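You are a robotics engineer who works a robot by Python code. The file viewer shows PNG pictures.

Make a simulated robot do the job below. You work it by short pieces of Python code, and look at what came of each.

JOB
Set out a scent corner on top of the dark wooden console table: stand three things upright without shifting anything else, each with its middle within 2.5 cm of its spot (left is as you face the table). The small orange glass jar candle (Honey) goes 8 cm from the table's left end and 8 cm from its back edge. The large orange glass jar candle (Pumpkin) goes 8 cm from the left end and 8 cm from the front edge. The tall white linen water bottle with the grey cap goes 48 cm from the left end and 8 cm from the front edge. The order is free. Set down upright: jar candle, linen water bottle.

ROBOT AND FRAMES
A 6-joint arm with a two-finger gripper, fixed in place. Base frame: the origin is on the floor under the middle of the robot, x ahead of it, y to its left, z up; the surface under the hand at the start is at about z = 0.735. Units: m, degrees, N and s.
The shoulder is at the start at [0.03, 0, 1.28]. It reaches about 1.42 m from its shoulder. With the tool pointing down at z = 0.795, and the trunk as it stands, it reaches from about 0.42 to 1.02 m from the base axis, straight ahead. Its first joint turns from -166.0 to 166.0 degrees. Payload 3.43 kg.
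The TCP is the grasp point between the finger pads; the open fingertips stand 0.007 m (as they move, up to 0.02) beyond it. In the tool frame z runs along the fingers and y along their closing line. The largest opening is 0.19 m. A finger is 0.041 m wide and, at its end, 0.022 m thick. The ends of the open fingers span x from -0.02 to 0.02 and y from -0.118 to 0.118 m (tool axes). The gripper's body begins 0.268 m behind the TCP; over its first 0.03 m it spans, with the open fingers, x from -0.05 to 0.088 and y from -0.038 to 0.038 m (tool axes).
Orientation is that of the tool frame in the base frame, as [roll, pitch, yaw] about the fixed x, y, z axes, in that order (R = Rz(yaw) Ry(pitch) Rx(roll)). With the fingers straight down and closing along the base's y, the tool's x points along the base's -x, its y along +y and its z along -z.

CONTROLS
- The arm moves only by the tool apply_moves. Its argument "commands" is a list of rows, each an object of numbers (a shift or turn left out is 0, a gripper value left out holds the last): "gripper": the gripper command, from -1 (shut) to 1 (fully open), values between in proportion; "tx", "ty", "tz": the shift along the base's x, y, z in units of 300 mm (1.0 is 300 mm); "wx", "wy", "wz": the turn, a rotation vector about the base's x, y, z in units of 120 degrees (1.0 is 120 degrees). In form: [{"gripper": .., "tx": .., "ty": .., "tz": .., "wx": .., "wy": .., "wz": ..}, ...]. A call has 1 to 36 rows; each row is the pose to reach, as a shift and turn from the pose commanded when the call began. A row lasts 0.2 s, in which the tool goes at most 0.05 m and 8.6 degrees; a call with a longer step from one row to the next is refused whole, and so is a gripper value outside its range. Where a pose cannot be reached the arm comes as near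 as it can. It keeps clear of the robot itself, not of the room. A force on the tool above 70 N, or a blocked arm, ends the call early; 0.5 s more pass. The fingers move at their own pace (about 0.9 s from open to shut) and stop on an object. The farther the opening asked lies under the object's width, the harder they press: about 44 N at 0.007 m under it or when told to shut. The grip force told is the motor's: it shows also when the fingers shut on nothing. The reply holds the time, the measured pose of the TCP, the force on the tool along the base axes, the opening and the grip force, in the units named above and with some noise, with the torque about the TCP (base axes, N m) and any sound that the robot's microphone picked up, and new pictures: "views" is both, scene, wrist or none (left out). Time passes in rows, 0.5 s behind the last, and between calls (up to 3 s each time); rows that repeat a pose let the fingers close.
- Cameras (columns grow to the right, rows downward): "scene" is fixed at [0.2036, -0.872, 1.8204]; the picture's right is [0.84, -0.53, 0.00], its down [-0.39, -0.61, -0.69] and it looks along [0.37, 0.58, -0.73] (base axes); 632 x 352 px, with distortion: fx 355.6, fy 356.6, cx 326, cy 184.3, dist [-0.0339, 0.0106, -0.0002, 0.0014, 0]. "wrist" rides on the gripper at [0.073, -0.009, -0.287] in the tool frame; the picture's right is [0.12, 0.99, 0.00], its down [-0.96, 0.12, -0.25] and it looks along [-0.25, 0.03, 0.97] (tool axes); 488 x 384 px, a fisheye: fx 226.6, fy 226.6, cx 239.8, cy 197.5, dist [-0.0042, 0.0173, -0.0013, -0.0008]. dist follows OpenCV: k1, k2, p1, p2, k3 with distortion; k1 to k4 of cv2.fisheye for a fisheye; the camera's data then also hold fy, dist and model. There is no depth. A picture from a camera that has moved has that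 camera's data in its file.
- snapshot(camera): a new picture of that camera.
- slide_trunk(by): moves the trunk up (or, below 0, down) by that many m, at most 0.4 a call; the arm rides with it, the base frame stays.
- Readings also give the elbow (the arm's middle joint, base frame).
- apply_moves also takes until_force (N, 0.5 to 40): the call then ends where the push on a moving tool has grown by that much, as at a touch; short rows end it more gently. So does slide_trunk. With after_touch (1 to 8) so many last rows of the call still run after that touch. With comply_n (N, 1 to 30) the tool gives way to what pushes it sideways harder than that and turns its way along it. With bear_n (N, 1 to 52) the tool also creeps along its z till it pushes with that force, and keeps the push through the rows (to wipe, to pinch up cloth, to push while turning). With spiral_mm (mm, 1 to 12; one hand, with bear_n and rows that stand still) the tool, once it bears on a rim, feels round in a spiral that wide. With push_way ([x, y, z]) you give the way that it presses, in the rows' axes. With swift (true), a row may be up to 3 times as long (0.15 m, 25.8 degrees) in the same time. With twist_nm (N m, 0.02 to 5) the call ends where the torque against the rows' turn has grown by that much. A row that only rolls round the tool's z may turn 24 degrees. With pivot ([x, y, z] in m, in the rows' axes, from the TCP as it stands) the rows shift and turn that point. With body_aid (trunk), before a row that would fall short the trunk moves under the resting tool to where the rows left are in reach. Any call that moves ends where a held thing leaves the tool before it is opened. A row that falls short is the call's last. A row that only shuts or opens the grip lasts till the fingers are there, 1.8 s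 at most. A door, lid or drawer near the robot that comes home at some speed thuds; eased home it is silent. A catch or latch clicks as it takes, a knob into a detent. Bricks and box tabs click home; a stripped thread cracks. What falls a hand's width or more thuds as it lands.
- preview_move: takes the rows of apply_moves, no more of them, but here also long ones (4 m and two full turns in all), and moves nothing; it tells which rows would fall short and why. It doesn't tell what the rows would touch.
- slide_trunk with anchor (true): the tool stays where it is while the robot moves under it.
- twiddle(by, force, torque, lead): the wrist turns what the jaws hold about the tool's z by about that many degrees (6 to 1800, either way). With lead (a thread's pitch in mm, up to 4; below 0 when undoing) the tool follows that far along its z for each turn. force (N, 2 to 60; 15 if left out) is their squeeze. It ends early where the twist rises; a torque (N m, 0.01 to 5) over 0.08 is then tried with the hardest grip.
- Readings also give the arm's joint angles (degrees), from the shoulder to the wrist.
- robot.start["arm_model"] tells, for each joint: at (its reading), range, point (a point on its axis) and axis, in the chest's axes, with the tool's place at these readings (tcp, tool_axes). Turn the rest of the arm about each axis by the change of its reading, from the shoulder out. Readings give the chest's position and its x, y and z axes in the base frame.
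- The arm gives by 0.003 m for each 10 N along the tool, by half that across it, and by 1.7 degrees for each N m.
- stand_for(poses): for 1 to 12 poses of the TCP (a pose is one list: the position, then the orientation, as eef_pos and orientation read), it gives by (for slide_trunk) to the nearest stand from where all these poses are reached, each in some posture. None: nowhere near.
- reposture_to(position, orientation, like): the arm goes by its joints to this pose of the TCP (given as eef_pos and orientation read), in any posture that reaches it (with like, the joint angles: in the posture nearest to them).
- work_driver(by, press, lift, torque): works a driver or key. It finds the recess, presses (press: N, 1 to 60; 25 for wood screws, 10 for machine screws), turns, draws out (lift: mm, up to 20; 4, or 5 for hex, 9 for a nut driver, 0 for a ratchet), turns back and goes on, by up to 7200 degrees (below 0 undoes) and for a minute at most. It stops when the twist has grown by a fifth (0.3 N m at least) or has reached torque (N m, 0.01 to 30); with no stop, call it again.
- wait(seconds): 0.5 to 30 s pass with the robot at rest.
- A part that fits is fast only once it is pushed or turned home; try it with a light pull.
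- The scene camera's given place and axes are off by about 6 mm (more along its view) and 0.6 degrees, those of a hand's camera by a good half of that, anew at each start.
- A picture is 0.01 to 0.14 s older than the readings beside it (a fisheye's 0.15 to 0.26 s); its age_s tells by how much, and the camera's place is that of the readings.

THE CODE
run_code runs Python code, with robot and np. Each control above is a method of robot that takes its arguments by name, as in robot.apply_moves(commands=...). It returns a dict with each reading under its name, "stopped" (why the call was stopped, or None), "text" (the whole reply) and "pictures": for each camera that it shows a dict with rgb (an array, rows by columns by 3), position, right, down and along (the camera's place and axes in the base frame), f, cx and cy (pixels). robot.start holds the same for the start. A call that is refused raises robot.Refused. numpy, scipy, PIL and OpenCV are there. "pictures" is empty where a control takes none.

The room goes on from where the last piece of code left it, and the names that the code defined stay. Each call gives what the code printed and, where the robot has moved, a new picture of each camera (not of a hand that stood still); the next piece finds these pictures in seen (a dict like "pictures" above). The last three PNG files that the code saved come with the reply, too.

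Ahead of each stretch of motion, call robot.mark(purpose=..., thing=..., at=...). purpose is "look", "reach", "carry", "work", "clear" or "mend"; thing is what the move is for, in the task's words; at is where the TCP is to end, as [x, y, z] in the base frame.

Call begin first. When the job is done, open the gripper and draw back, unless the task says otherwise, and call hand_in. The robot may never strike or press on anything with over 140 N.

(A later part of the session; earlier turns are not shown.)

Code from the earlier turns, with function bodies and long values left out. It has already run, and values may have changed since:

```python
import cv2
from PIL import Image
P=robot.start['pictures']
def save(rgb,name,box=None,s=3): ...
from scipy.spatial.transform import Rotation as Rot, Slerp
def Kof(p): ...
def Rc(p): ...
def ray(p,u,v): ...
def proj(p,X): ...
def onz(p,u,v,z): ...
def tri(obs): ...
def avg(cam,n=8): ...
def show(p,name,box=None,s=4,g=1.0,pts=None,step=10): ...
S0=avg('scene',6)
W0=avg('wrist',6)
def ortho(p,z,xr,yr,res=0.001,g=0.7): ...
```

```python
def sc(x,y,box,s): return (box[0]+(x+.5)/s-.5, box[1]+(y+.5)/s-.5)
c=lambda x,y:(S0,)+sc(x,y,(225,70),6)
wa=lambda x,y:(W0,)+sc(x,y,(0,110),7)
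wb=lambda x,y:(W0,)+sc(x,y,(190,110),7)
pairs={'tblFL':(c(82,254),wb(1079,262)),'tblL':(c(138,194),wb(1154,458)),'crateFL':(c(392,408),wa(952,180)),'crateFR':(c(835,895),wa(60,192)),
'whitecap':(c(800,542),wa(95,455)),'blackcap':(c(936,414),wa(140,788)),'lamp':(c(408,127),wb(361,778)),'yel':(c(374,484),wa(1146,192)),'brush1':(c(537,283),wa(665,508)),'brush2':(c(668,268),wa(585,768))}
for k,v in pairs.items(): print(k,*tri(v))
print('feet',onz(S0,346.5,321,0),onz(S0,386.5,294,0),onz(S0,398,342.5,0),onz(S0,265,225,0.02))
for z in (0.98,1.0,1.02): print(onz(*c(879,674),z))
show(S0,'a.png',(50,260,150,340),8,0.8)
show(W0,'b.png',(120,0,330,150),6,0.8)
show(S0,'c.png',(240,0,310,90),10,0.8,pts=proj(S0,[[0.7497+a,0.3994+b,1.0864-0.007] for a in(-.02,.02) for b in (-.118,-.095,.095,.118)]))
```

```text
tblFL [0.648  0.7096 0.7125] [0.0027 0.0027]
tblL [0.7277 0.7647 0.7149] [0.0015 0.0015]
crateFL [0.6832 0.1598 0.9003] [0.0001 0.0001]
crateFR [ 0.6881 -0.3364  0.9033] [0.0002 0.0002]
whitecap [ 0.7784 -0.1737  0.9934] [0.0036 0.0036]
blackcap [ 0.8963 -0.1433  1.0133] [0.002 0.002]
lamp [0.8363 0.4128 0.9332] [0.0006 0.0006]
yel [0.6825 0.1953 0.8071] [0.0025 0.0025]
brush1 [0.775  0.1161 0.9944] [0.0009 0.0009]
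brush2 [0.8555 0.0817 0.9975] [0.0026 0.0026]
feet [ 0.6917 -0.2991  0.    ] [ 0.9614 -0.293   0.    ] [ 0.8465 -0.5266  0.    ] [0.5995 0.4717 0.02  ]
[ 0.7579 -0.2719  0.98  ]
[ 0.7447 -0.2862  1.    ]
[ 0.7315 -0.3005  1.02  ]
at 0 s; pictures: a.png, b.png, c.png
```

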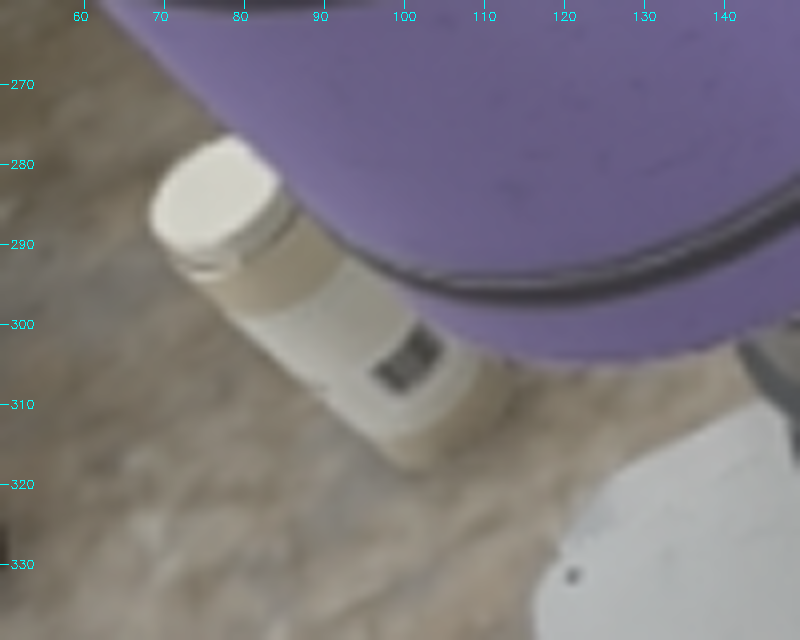

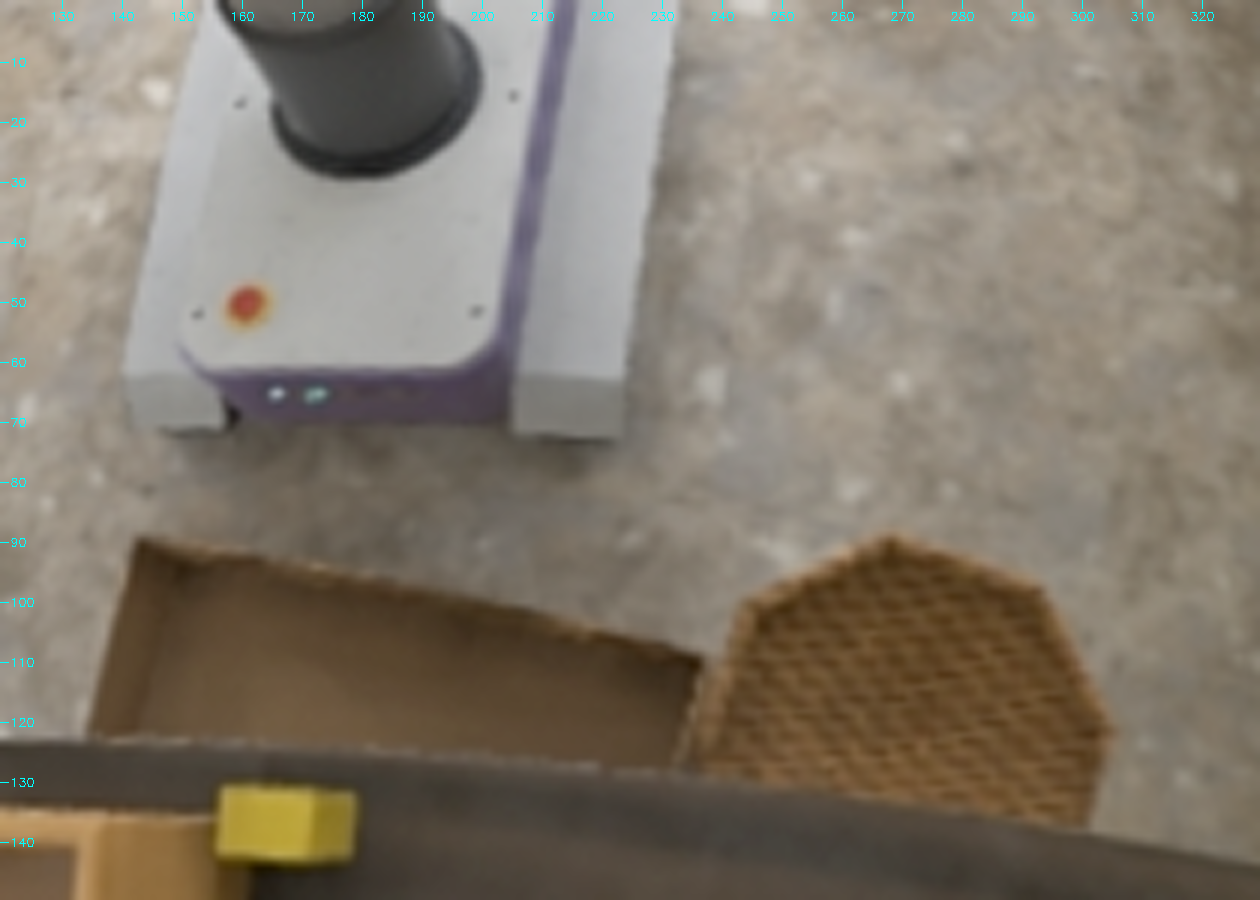

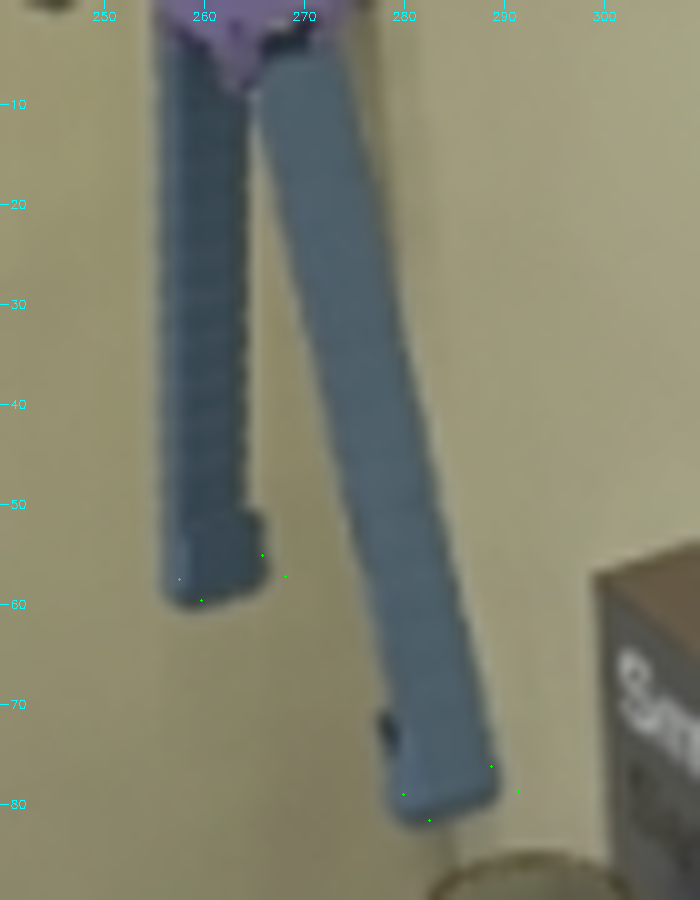

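```python
from scipy.interpolate import PchipInterpolator
from scipy.ndimage import gaussian_filter1d
class St: pass
st=St(); st.p=np.array(robot.start['eef_pos']); st.R=Rot.from_euler('xyz',robot.start['orientation'],degrees=True); st.w=0.19; st.last=robot.start
def gcmd(w): return float(np.clip(w/0.095-1,-1,1))
def ori(az,pitch,roll=0):
    # az: heading of fingers; pitch: degrees below horizontal (90 = straight down); roll about tool z
    return Rot.from_euler('z',az,degrees=True)*Rot.from_euler('y',90+pitch,degrees=True)*Rot.from_euler('z',roll,degrees=True)
def plan(wps,v=0.04,wv=7.0,blend=1.0,start=None,ramp=3):
    p0,R0,w0=start if start else (st.p,st.R,st.w)
    Ps=[np.array(p0,float)];Rs=[R0];Ws=[w0];T=[0.]
    for wp in wps:
        p,R,w=wp[:3]; vv=wp[3] if len(wp)>3 else v
        p=np.array(p,float);R=Rs[-1] if R is None else R;w=Ws[-1] if w is None else w
        dt=max(np.linalg.norm(p-Ps[-1])/vv,np.degrees((R*Rs[-1].inv()).magnitude())/wv,0.3)
        Ps.append(p);Rs.append(R);Ws.append(w);T.append(T[-1]+dt)
    T=np.array(T);N=int(T[-1]*20)+2;t=np.linspace(0,T[-1],N)
    Pd=np.stack([np.interp(t,T,np.array(Ps)[:,i]) for i in range(3)],1)
    Q=Slerp(T,Rot.concatenate(Rs))(t).as_quat()
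    for i in range(1,N):
        if Q[i]@Q[i-1]<0:Q[i]*=-1
    D=np.hstack([Pd,Q]);n=min(N-1,int(80*blend)+1)
    if blend>0:
        E=np.vstack([2*D[0]-D[n:0:-1],D,2*D[-1]-D[-2:-n-2:-1]]);D2=gaussian_filter1d(E,min(20*blend,n/4),axis=0)[n:n+N];D2[-1]=D[-1];D=D2
    M=max(2,int(np.ceil(T[-1]+ramp)))
    sp=np.minimum(1,np.minimum(np.arange(1,M+1),np.arange(M,0,-1))/(ramp+1));s=np.cumsum(sp)/sp.sum()*T[-1]
    out=[]
    for si in s:
        d=np.array([np.interp(si,t,D[:,i]) for i in range(7)]);out.append((d[:3],Rot.from_quat(d[3:]),float(np.interp(si,T,Ws))))
    return out
def rows(path):
    o=[]
    for p,R,w in path:
        d=(p-st.p)/0.3;r=np.degrees((R*st.R.inv()).as_rotvec())/120
        o.append(dict(gripper=gcmd(w),tx=float(d[0]),ty=float(d[1]),tz=float(d[2]),wx=float(r[0]),wy=float(r[1]),wz=float(r[2])))
    return o
def sync(r):
    st.p=np.array(r['eef_pos']);st.R=Rot.from_euler('xyz',r['orientation'],degrees=True)
def run(path,**kw):
    for i in range(0,len(path),36):
        ch=path[i:i+36];r=robot.apply_moves(commands=rows(ch),**kw);st.last=r
        st.p,st.R,st.w=ch[-1]
        if r['stopped'] or np.linalg.norm(st.p-r['eef_pos'])>0.006:
            print('STOP/short',r['stopped'],st.p-r['eef_pos']);sync(r);break
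    print(r['text']);return r
pa=plan([((0.75,0.25,1.12),None,None),((0.75,-0.285,1.11),ori(0,90),0.085)],v=0.045)
print(len(pa));print(robot.preview_move(commands=rows(pa))['text'])
robot.mark(purpose='reach',thing='linen water bottle',at=[0.75,-0.285,0.98])
r=run(pa)
W1=avg('wrist',4)
show(W1,'a.png',None,3,0.8,step=20)
```

```text
19
every row is in reach
time: 5.0
eef_pos: [0.7486, -0.2838, 1.1126]
orientation: [-179.8, -0.1, -180.0]
ft_force: [-0.2, 0.1, 0.3]
ft_torque: [-0.03, -0.08, 0.01]
gripper_width: 0.0868
gripper_force: 0.2
joint angles: [21.5, 37.1, 0.0, 83.3, -0.1, 59.6, -21.6]
elbow: [0.3819, -0.1379, 1.7069]
joints allow a turn about the tool's z of: [190.0, -150.0]
trunk travel left (down, up): [-0.257, 0.183]
chest position: [-0.0005, -0.0001, 1.2785]
chest axes: [[1.0, -0.0001, -0.0007], [0.0001, 1.0, -0.0002], [0.0007, 0.0002, 1.0]]
at 5 s; pictures: scene, wrist, a.png
```

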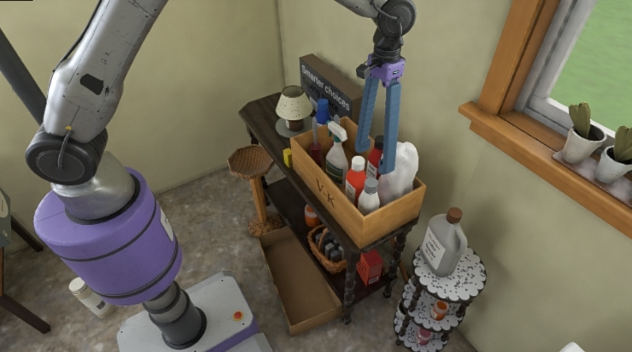

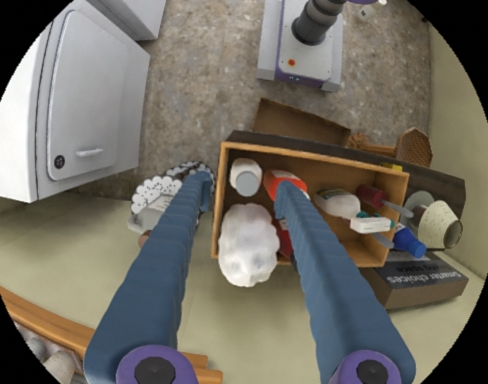

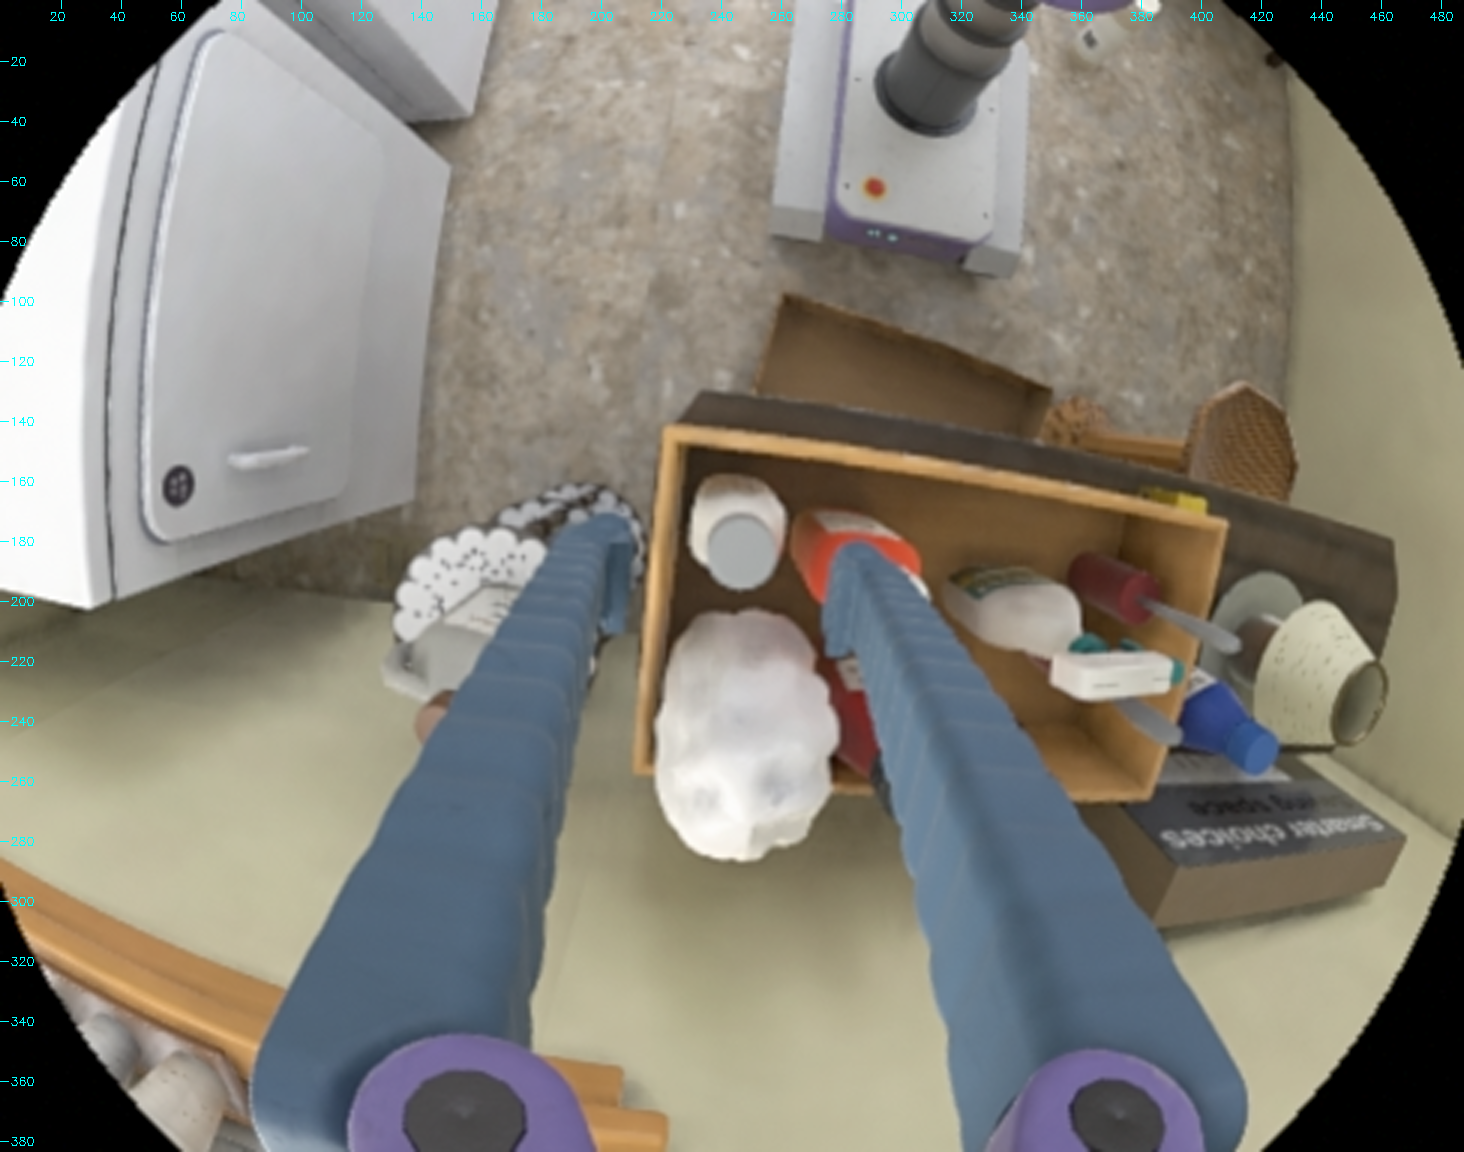

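```python
S1=avg('scene',4)
show(W1,'a.png',(120,90,320,270),7,0.7)
show(W1,'b.png',(310,90,488,290),7,0.7)
show(W1,'c.png',(240,0,380,110),7,0.7)
```

```text
at 5 s; pictures: a.png, b.png, c.png
```

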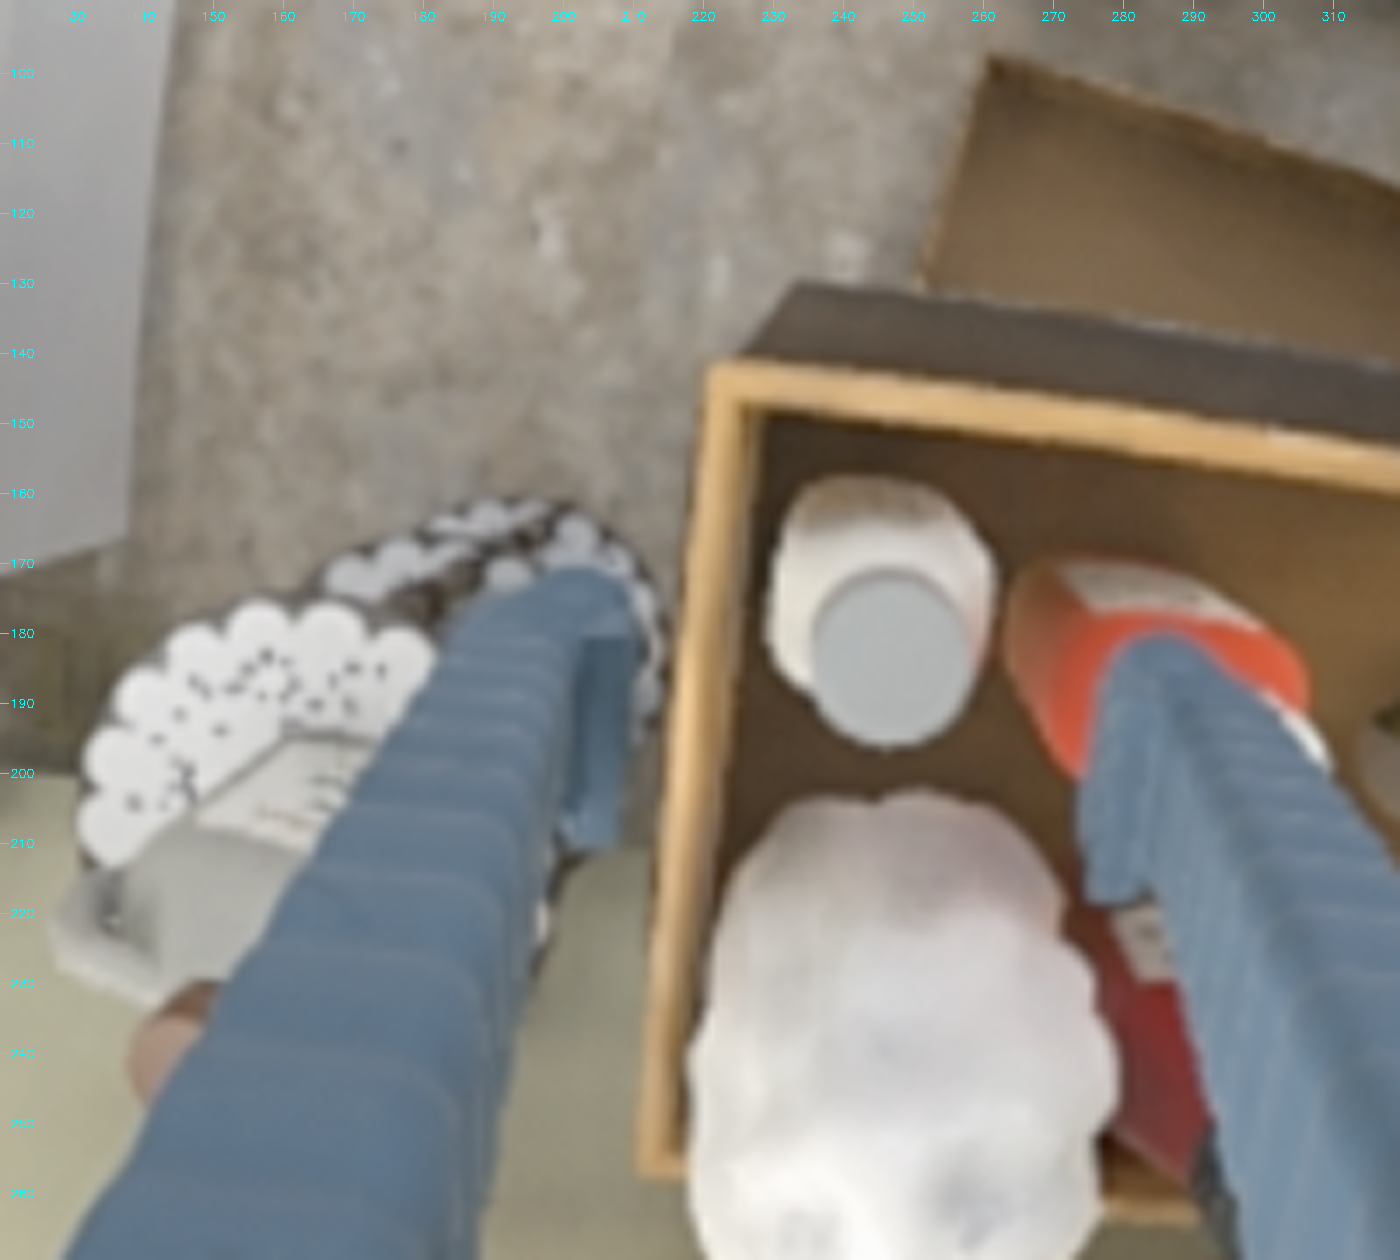

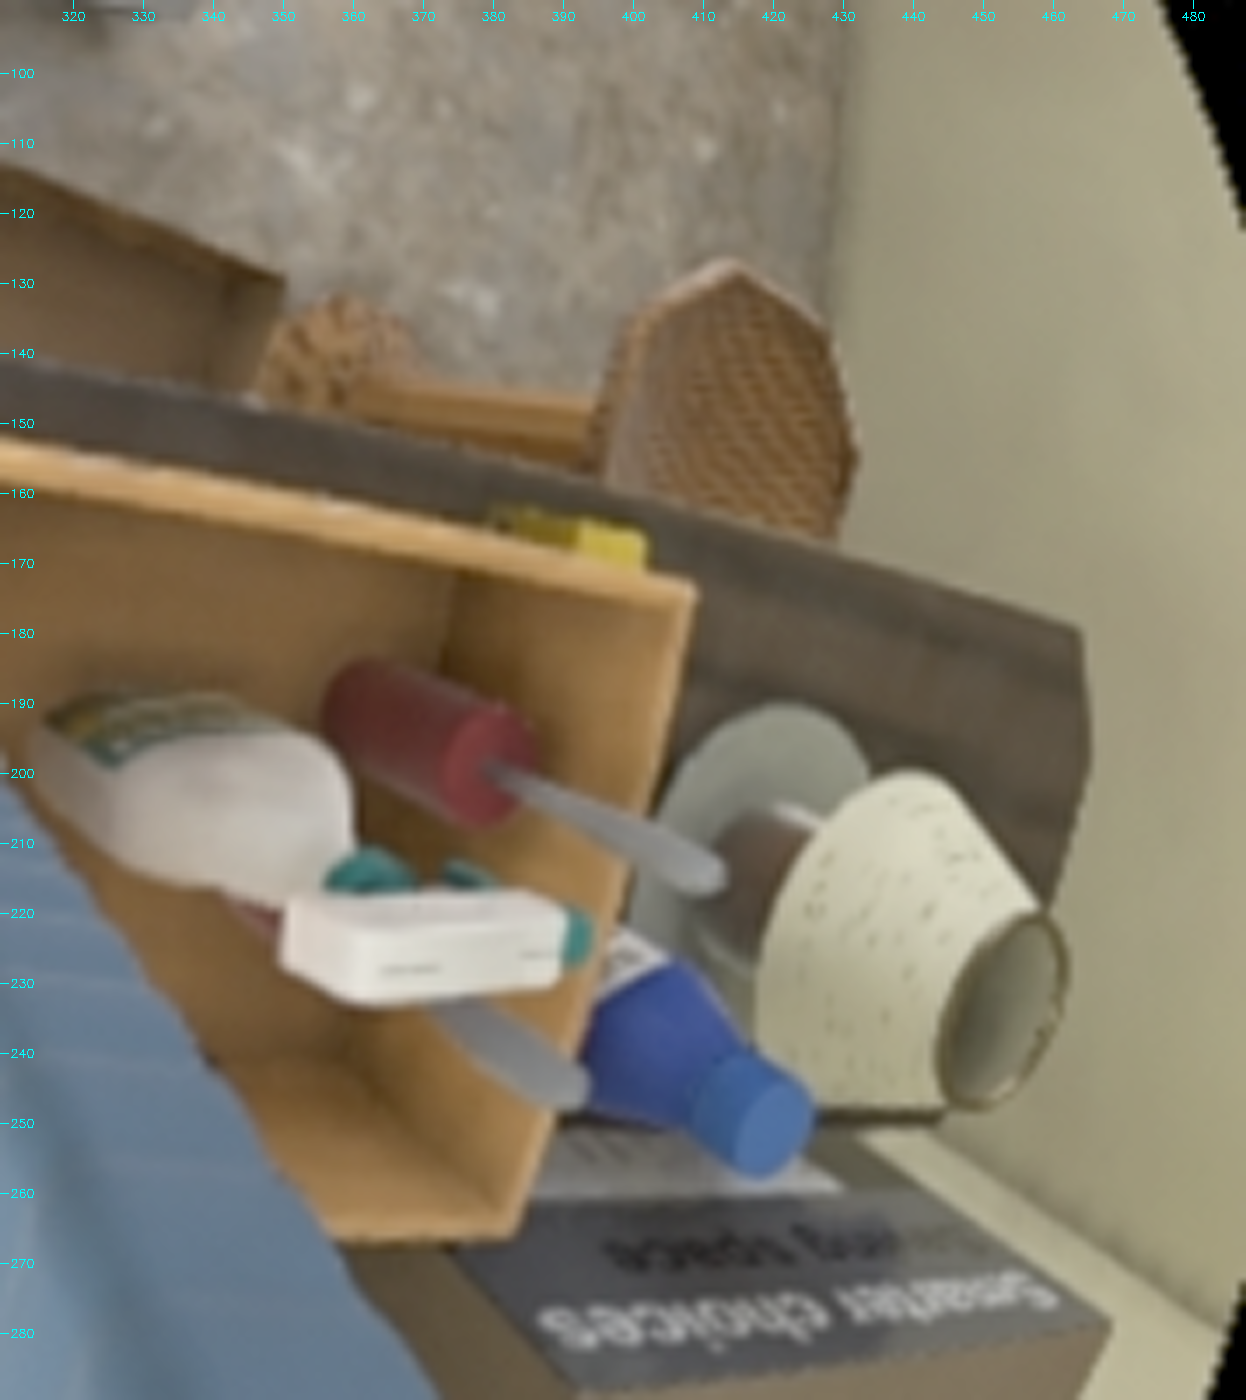

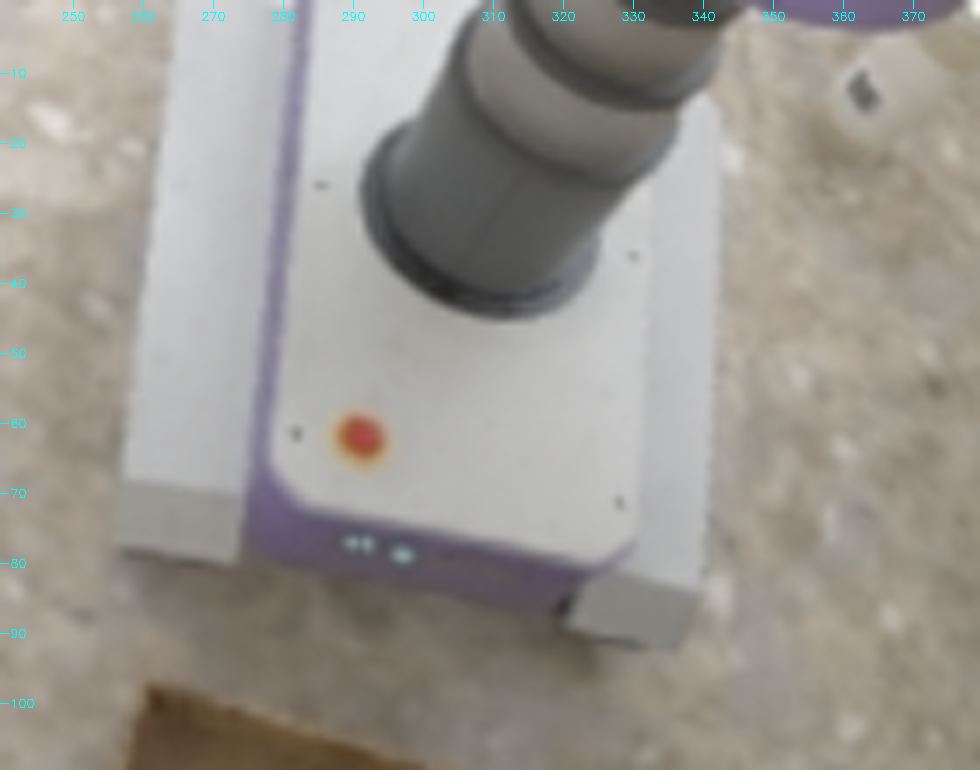

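```python
from scipy.optimize import least_squares
a1=lambda x,y:(W1,)+sc(x,y,(120,90),7)
b1=lambda x,y:(W1,)+sc(x,y,(310,90),7)
c1=lambda x,y:(W1,)+sc(x,y,(240,0),7)
w0c=lambda x,y:(W0,)+sc(x,y,(120,0),6)
w0f=lambda x,y:(W0,)+sc(x,y,(0,0),3)
w1f=lambda x,y:(W1,)+sc(x,y,(0,0),3)
s4=lambda x,y:(S0,)+sc(x,y,(200,30),4)
sb=lambda x,y:(S0,)+sc(x,y,(255,170),8)
sa=lambda x,y:(S0,)+sc(x,y,(385,195),8)
OBS={'tblFL':[c(82,252),wb(1079,262),b1(1082,628)],'tblL':[c(138,194),wb(1154,458),b1(1091,755)],
'tblFR':[wa(337,110),a1(797,282)],
'crateFL':[c(391,408),wa(955,180),b1(697,580)],'crateFR':[c(835,897),wa(58,190),a1(708,362)],
'crateBL':[c(728,277),b1(515,1238)],'crateBR':[c(1210,697),a1(638,1174)],
'whitecap':[c(800,542),wa(95,455)],'blackcap':[c(936,414),wa(140,788)],'lamp':[c(408,127),wb(361,778),b1(1003,1011)],
'yel':[c(374,484),wa(1146,192),b1(612,548)],'greycap':[c(879,674),a1(892,657)],'bluecap':[c(589,187),b1(768,1123)],
'estop':[s4(151,1140),w0c(246,303),c1(362,437)],'scrFL':[s4(89,1002),w0c(476,311),c1(620,502)],'scrFR':[s4(173,1176),w0c(197,314),c1(296,433)],
'scrML':[w0c(514,96),c1(633,256)],'scrMR':[w0c(240,103),c1(321,185)],
'boxFR':[sb(280,1255),w0c(138,538),a1(990,56)],'boxFL':[sb(30,535),w0c(705,655),b1(288,275)],
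'signFL':[s4(399,108),b1(1111,1323)],'signFR':[s4(607,280),w0f(480,854),w1f(1176,870)],
'stoolF':[w0c(892,535),b1(732,258)],'stoolL':[w0c(1114,728),b1(858,458)],'stoolFR':[w0c(745,600),b1(630,320)],
'wash1':[w0f(205,190),w1f(451,164)],'juglab':[sa(416,599),a1(286,740)],'juglab2':[sa(487,433),a1(196,826)]}
KNOWN=[]  # (obs, xyz, sigma px)
f10=lambda x,y:(S0,)+sc(x,y,(240,0),10)
KNOWN+=[(f10(445,800),[0.7497,0.3994-0.1065,1.0794],0.8),(f10(216,584),[0.7497,0.3994+0.1065,1.0794],0.8)]
def corr(p,cal):
    d=cal[:6] if p['model']=='fisheye' else cal[6:12]
    q=dict(p);R=Rc(p);U,_,Vt=np.linalg.svd(R);R=U@Vt
    q['position']=np.array(p['position'])+R@d[:3];R2=R@Rot.from_rotvec(d[3:]).as_matrix()
    q['right'],q['down'],q['along']=R2.T;return q
def ba(verbose=True):
    keys=list(OBS);X0=np.array([tri(OBS[k])[0] for k in keys])
    def f(x,rep=False):
        cal=x[:12];X=dict(zip(keys,x[12:].reshape(-1,3)));res=[];cache={}
        def C(p):
            if id(p) not in cache: cache[id(p)]=corr(p,cal)
            return cache[id(p)]
        for k in keys:
            e=[(proj(C(p),X[k])[0]-[u,v]) for p,u,v in OBS[k]];res+=list(np.ravel(e)/0.5)
            if rep: print(k,X[k],np.round(np.linalg.norm(e,axis=1),1))
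        for (p,u,v),Y,s in KNOWN:
            e=proj(C(p),Y)[0]-[u,v];res+=list(e/s)
            if rep: print('known',e)
        res+=list(cal/np.array([.003,.003,.004,.005,.005,.005,.005,.005,.008,.008,.008,.008]))
        res+=[(X['scrFL'][1]+X['scrFR'][1])/0.002,(X['scrML'][1]+X['scrMR'][1])/0.002,(X['scrFL'][0]-X['scrFR'][0])/0.002]
        res+=[(X[k][2]-0.735)/0.004 for k in('tblFL','tblL','tblFR')]
        res+=[(X[k][2]-X['crateFL'][2])/0.001 for k in('crateFR','crateBL','crateBR')]
        return np.array(res)
    s=least_squares(f,np.r_[np.zeros(12),X0.ravel()],loss='soft_l1',x_scale=0.01)
    f(s.x,verbose);print('cal',s.x[:12]);return s.x[:12],dict(zip(keys,s.x[12:].reshape(-1,3)))
CAL,PT=ba()
C=lambda p:corr(p,CAL)
def Z(o,z): return onz(C(o[0]),o[1],o[2],z)
def T(*obs): return tri([(C(p),u,v) for p,u,v in obs])
z=PT['greycap'][2]
print([Z(a1(*q),z) for q in[(810,655),(973,660),(892,566),(890,750)]])
print('washer floor',Z(w1f(451,164),0),Z(w1f(414,499),0),Z(w1f(471,116),0),'wall',Z(a1(40,775),0),Z(a1(620,850),0))
print(proj(C(W1),st.last['eef_pos']),proj(W1,st.last['eef_pos']))
```

```text
tblFL [0.6535 0.6967 0.7336] [0.6 0.1 0.2]
tblL [0.7316 0.7507 0.7322] [0.2 0.1 0.2]
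tblFR [ 0.6501 -0.3171  0.7338] [0.2 0.1]
crateFL [0.6847 0.1614 0.9058] [0.4 0.1 0.2]
crateFR [ 0.6852 -0.3357  0.906 ] [0.8 0.2 0.2]
crateBL [0.9651 0.1633 0.9057] [0.8 0.3]
crateBR [ 0.9641 -0.3355  0.9057] [0.4 0.2]
whitecap [ 0.7783 -0.1738  0.9961] [0.6 0.4]
blackcap [ 0.8952 -0.1446  1.0161] [0.1 0.1]
lamp [0.8375 0.4082 0.9412] [0.2 0.2 0.2]
yel [0.6841 0.1938 0.8123] [0.5 1.  1.4]
greycap [ 0.7562 -0.2728  0.9857] [0.4 0.2]
bluecap [0.871  0.2001 0.9896] [0.4 0.2]
estop [ 0.2242 -0.08    0.248 ] [0.1 0.1 0.1]
scrFL [0.229  0.1278 0.2395] [0.1 0.1 0.1]
scrFR [ 0.2289 -0.1283  0.241 ] [0.  0.1 0.2]
scrML [0.0046 0.128  0.2383] [0.1 0.1]
scrMR [ 0.0063 -0.1278  0.2423] [0.1 0.1]
boxFR [ 0.4175 -0.2076  0.1236] [0.7 0.2 0.5]
boxFL [0.508  0.3513 0.1271] [1.  0.2 0.3]
signFL [1.0361 0.6954 0.9289] [0.2 0.2]
signFR [1.0408 0.2251 0.9232] [0.7 0.1 0.5]
stoolF [0.4794 0.466  0.5653] [0.4 0.6]
stoolL [0.5786 0.61   0.5736] [0.2 0.2]
stoolFR [0.5337 0.3848 0.5633] [0.5 0.7]
wash1 [ 0.1523 -0.9341  0.0357] [0. 0.]
juglab [ 0.8781 -0.5366  0.7018] [0.1 0.1]
juglab2 [ 0.8838 -0.5329  0.8237] [0.1 0.1]
known [0.5499 0.6036]
known [0.4797 0.8381]
cal [-0.0026  0.0013  0.0022 -0.0025 -0.0033  0.0077 -0.0003 -0.0001  0.0016  0.0031  0.0011  0.0063]
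[array([ 0.7578, -0.2942,  0.9857]), array([ 0.7542, -0.2512,  0.9857]), array([ 0.7318, -0.2755,  0.9857]), array([ 0.7811, -0.2702,  0.9857])]
washer floor [ 0.1385 -0.9509  0.    ] [ 0.8967 -0.9552  0.    ] [ 0.0191 -0.9241  0.    ] wall [ 1.1452 -1.0521  0.    ] [ 1.1482 -0.4522  0.    ]
[[241.8825 195.3205]] [[239.1852 196.8945]]
at 5 s; pictures: none, as the robot has not moved
```

```python
robot.mark(purpose='reach',thing='linen water bottle',at=[0.758,-0.273,0.971])
pa=plan([((0.758,-0.273,1.04),None,0.078),((0.758,-0.273,0.971),None,0.075)],v=0.025,blend=0.6)
r=run(pa)
W2=avg('wrist',3);S2=avg('scene',3)
show(W2,'a.png',(170,130,320,270),6,0.7)
show(S2,'b.png',(330,140,420,230),9,0.7)
```

```text
time: 7.2
eef_pos: [0.7564, -0.2741, 0.9726]
orientation: [180.0, 0.0, -180.0]
ft_force: [-0.7, -0.4, 0.1]
ft_torque: [-0.02, -0.02, -0.02]
gripper_width: 0.0771
gripper_force: 0.0
joint angles: [20.7, 44.8, 0.0, 88.9, 0.2, 46.4, -20.9]
elbow: [0.4344, -0.1552, 1.653]
joints allow a turn about the tool's z of: [190.0, -150.0]
trunk travel left (down, up): [-0.257, 0.183]
chest position: [-0.0004, -0.0002, 1.2786]
chest axes: [[1.0, 0.0, -0.0009], [0.0, 1.0, 0.0], [0.0009, 0.0, 1.0]]
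at 7 s; pictures: scene, wrist, a.png, b.png
```

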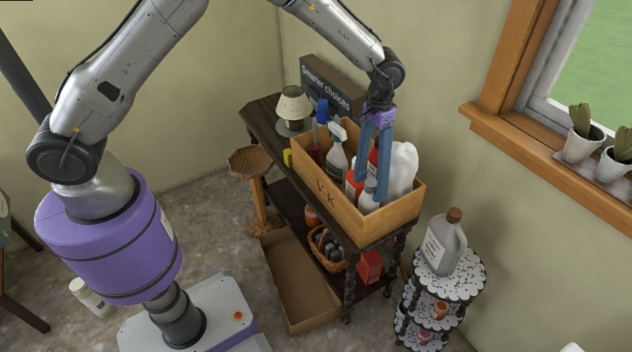

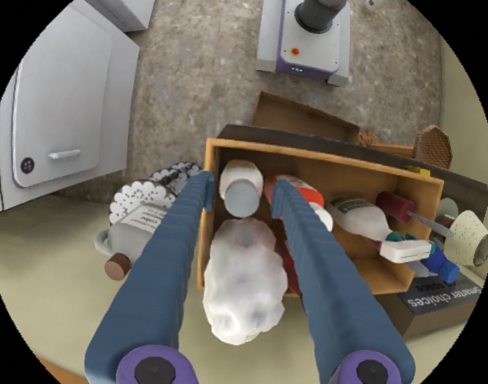

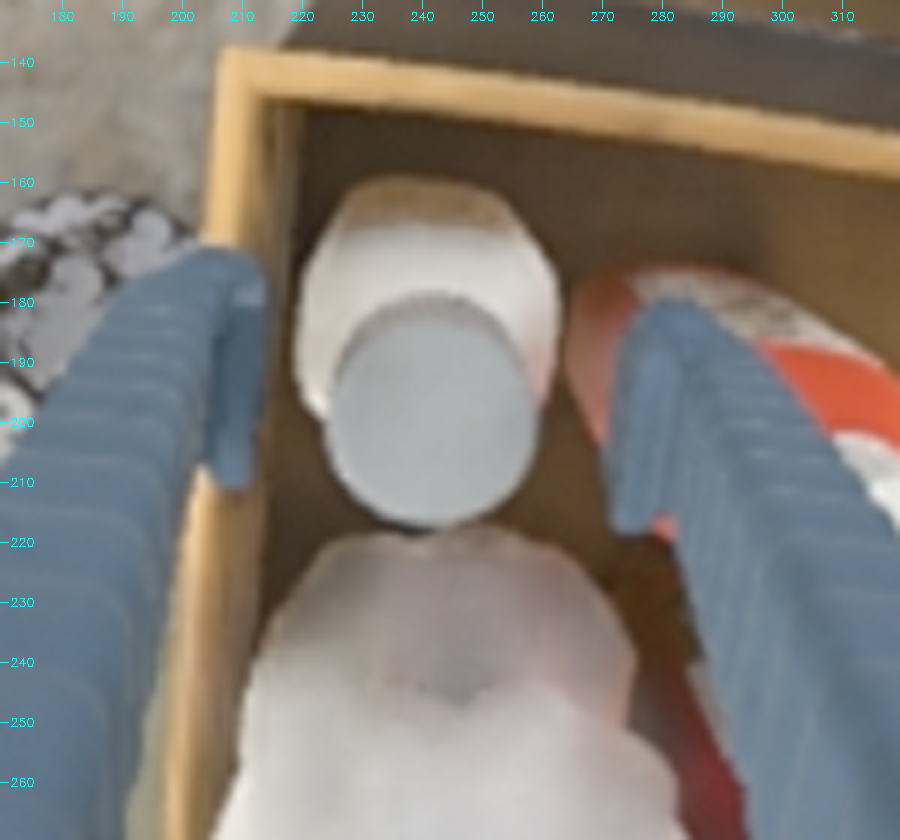

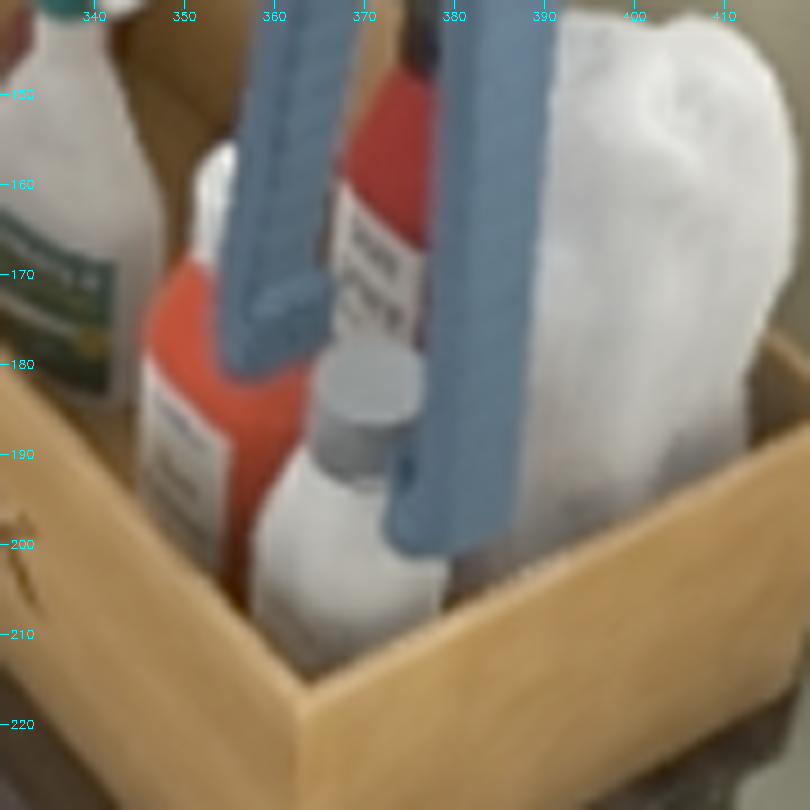

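```python
print(T((W2,241.5,200),a1(892,665),c(879,674)))
r=run([(st.p,st.R,0.03)])
if 0.034<r['gripper_width']<0.05:
    robot.mark(purpose='carry',thing='linen water bottle',at=[0.731,0.271,0.96])
    pa=plan([((0.756,-0.273,1.05),None,0.02,0.025),((0.75,-0.273,1.17),None,None),((0.735,-0.265,1.26),None,None)],v=0.04,blend=0.6)
    r=run(pa)
W3=avg('wrist',3);S3=avg('scene',3)
show(S3,'b.png',(300,80,440,240),7,0.7)
```

```text
(array([ 0.7585, -0.2725,  0.9843]), array([0.0007, 0.0003, 0.0004]))
time: 8.0
eef_pos: [0.7562, -0.2741, 0.9721]
orientation: [179.7, 0.0, -179.9]
ft_force: [0.8, 0.9, -0.4]
mean force: [0.28, -0.25, -0.02]
ft_torque: [0.11, -0.02, -0.02]
gripper_width: 0.0438
gripper_force: 44.1
joint angles: [20.8, 44.8, 0.0, 88.9, 0.4, 46.4, -21.2]
elbow: [0.4353, -0.156, 1.6522]
joints allow a turn about the tool's z of: [190.0, -150.0]
trunk travel left (down, up): [-0.257, 0.183]
chest position: [-0.0002, -0.0003, 1.2785]
chest axes: [[1.0, 0.0, -0.0011], [0.0, 1.0, 0.0], [0.0011, 0.0, 1.0]]
time: 10.9
eef_pos: [0.7359, -0.2639, 1.2599]
orientation: [179.8, -0.1, -179.9]
ft_force: [-1.0, -1.2, -0.2]
ft_torque: [-0.01, 0.01, 0.01]
gripper_width: 0.0192
gripper_force: 0.1
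joint angles: [20.6, 30.3, 0.0, 75.2, 0.1, 74.5, -20.8]
elbow: [0.3343, -0.1168, 1.75]
joints allow a turn about the tool's z of: [190.0, -150.0]
trunk travel left (down, up): [-0.257, 0.183]
chest position: [-0.0004, -0.0003, 1.2785]
chest axes: [[1.0, 0.0, -0.0009], [0.0, 1.0, 0.0], [0.0009, 0.0, 1.0]]
at 11 s; pictures: scene, wrist, b.png
```

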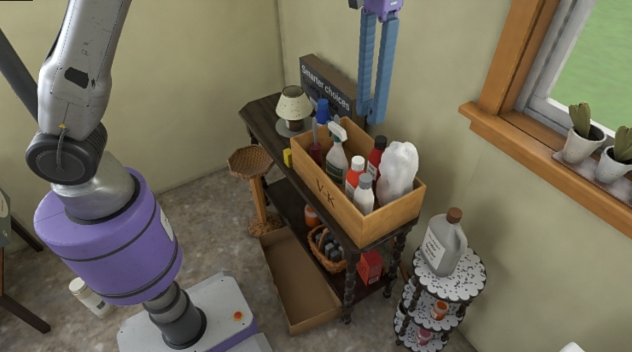

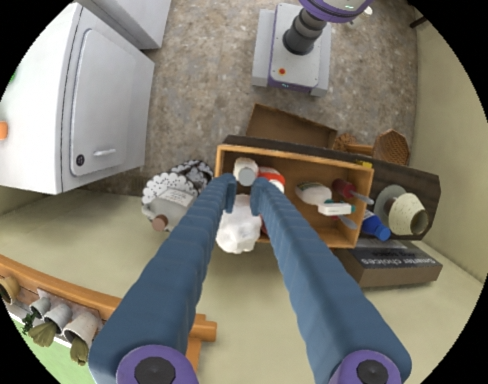

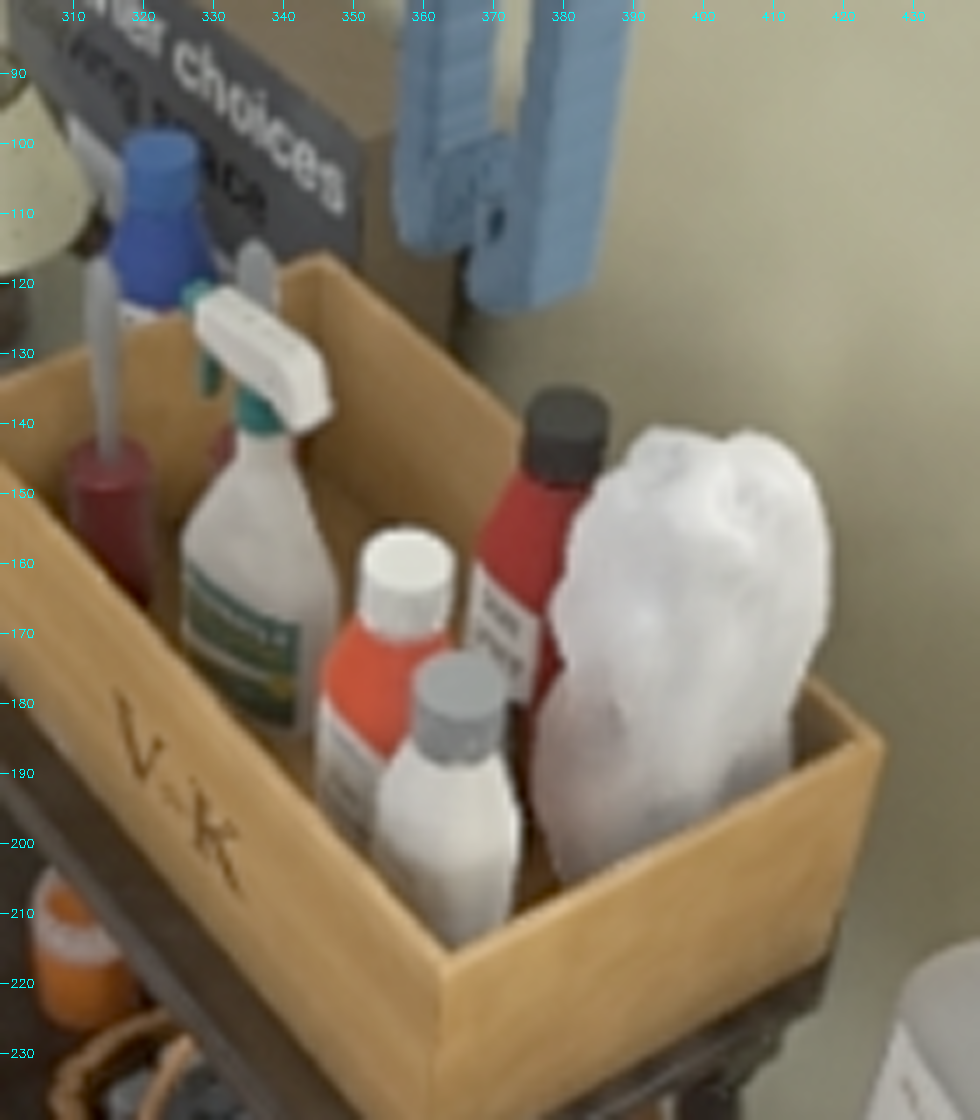

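```python
print({k:v for k,v in r.items() if k not in('text','pictures')})
print([round(x[2],4) for x in pa],[np.round(x[0],3) for x in pa])
show(W3,'a.png',(205,135,300,225),11,0.7)
show(W3,'c.png',(0,40,220,260),6,0.9)
box=(335,140,430,255)
ims=[cv2.resize(np.ascontiguousarray(p['rgb'][box[1]:box[3],box[0]:box[2]]),None,fx=8,fy=8,interpolation=cv2.INTER_CUBIC) for p in (S0,S3)]
Image.fromarray(np.hstack(ims)).save('b.png')
```

```text
{'stopped': None, 'time': 10.9, 'eef_pos': [0.7359, -0.2639, 1.2599], 'orientation': [179.8, -0.1, -179.9], 'ft_force': [-1.0, -1.2, -0.2], 'ft_torque': [-0.01, 0.01, 0.01], 'gripper_width': 0.0192, 'gripper_force': 0.1, 'joint angles': [20.6, 30.3, 0.0, 75.2, 0.1, 74.5, -20.8], 'elbow': [0.3343, -0.1168, 1.75], "joints allow a turn about the tool's z of": [190.0, -150.0], 'trunk travel left (down, up)': [-0.257, 0.183], 'chest position': [-0.0004, -0.0003, 1.2785], 'chest axes': [[1.0, 0.0, -0.0009], [0.0, 1.0, 0.0], [0.0009, 0.0, 1.0]]}
[0.0293, 0.0278, 0.0255, 0.0226, 0.02, 0.02, 0.02, 0.02, 0.02, 0.02, 0.02, 0.02] [array([ 0.758, -0.273,  0.977]), array([ 0.758, -0.273,  0.989]), array([ 0.757, -0.273,  1.006]), array([ 0.756, -0.273,  1.03 ]), array([ 0.756, -0.273,  1.058]), array([ 0.754, -0.273,  1.093]), array([ 0.752, -0.273,  1.13 ]), array([ 0.749, -0.272,  1.168]), array([ 0.744, -0.27 ,  1.205]), array([ 0.74 , -0.267,  1.232]), array([ 0.737, -0.266,  1.251]), array([ 0.735, -0.265,  1.26 ])]
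at 11 s; pictures: a.png, c.png, b.png
```

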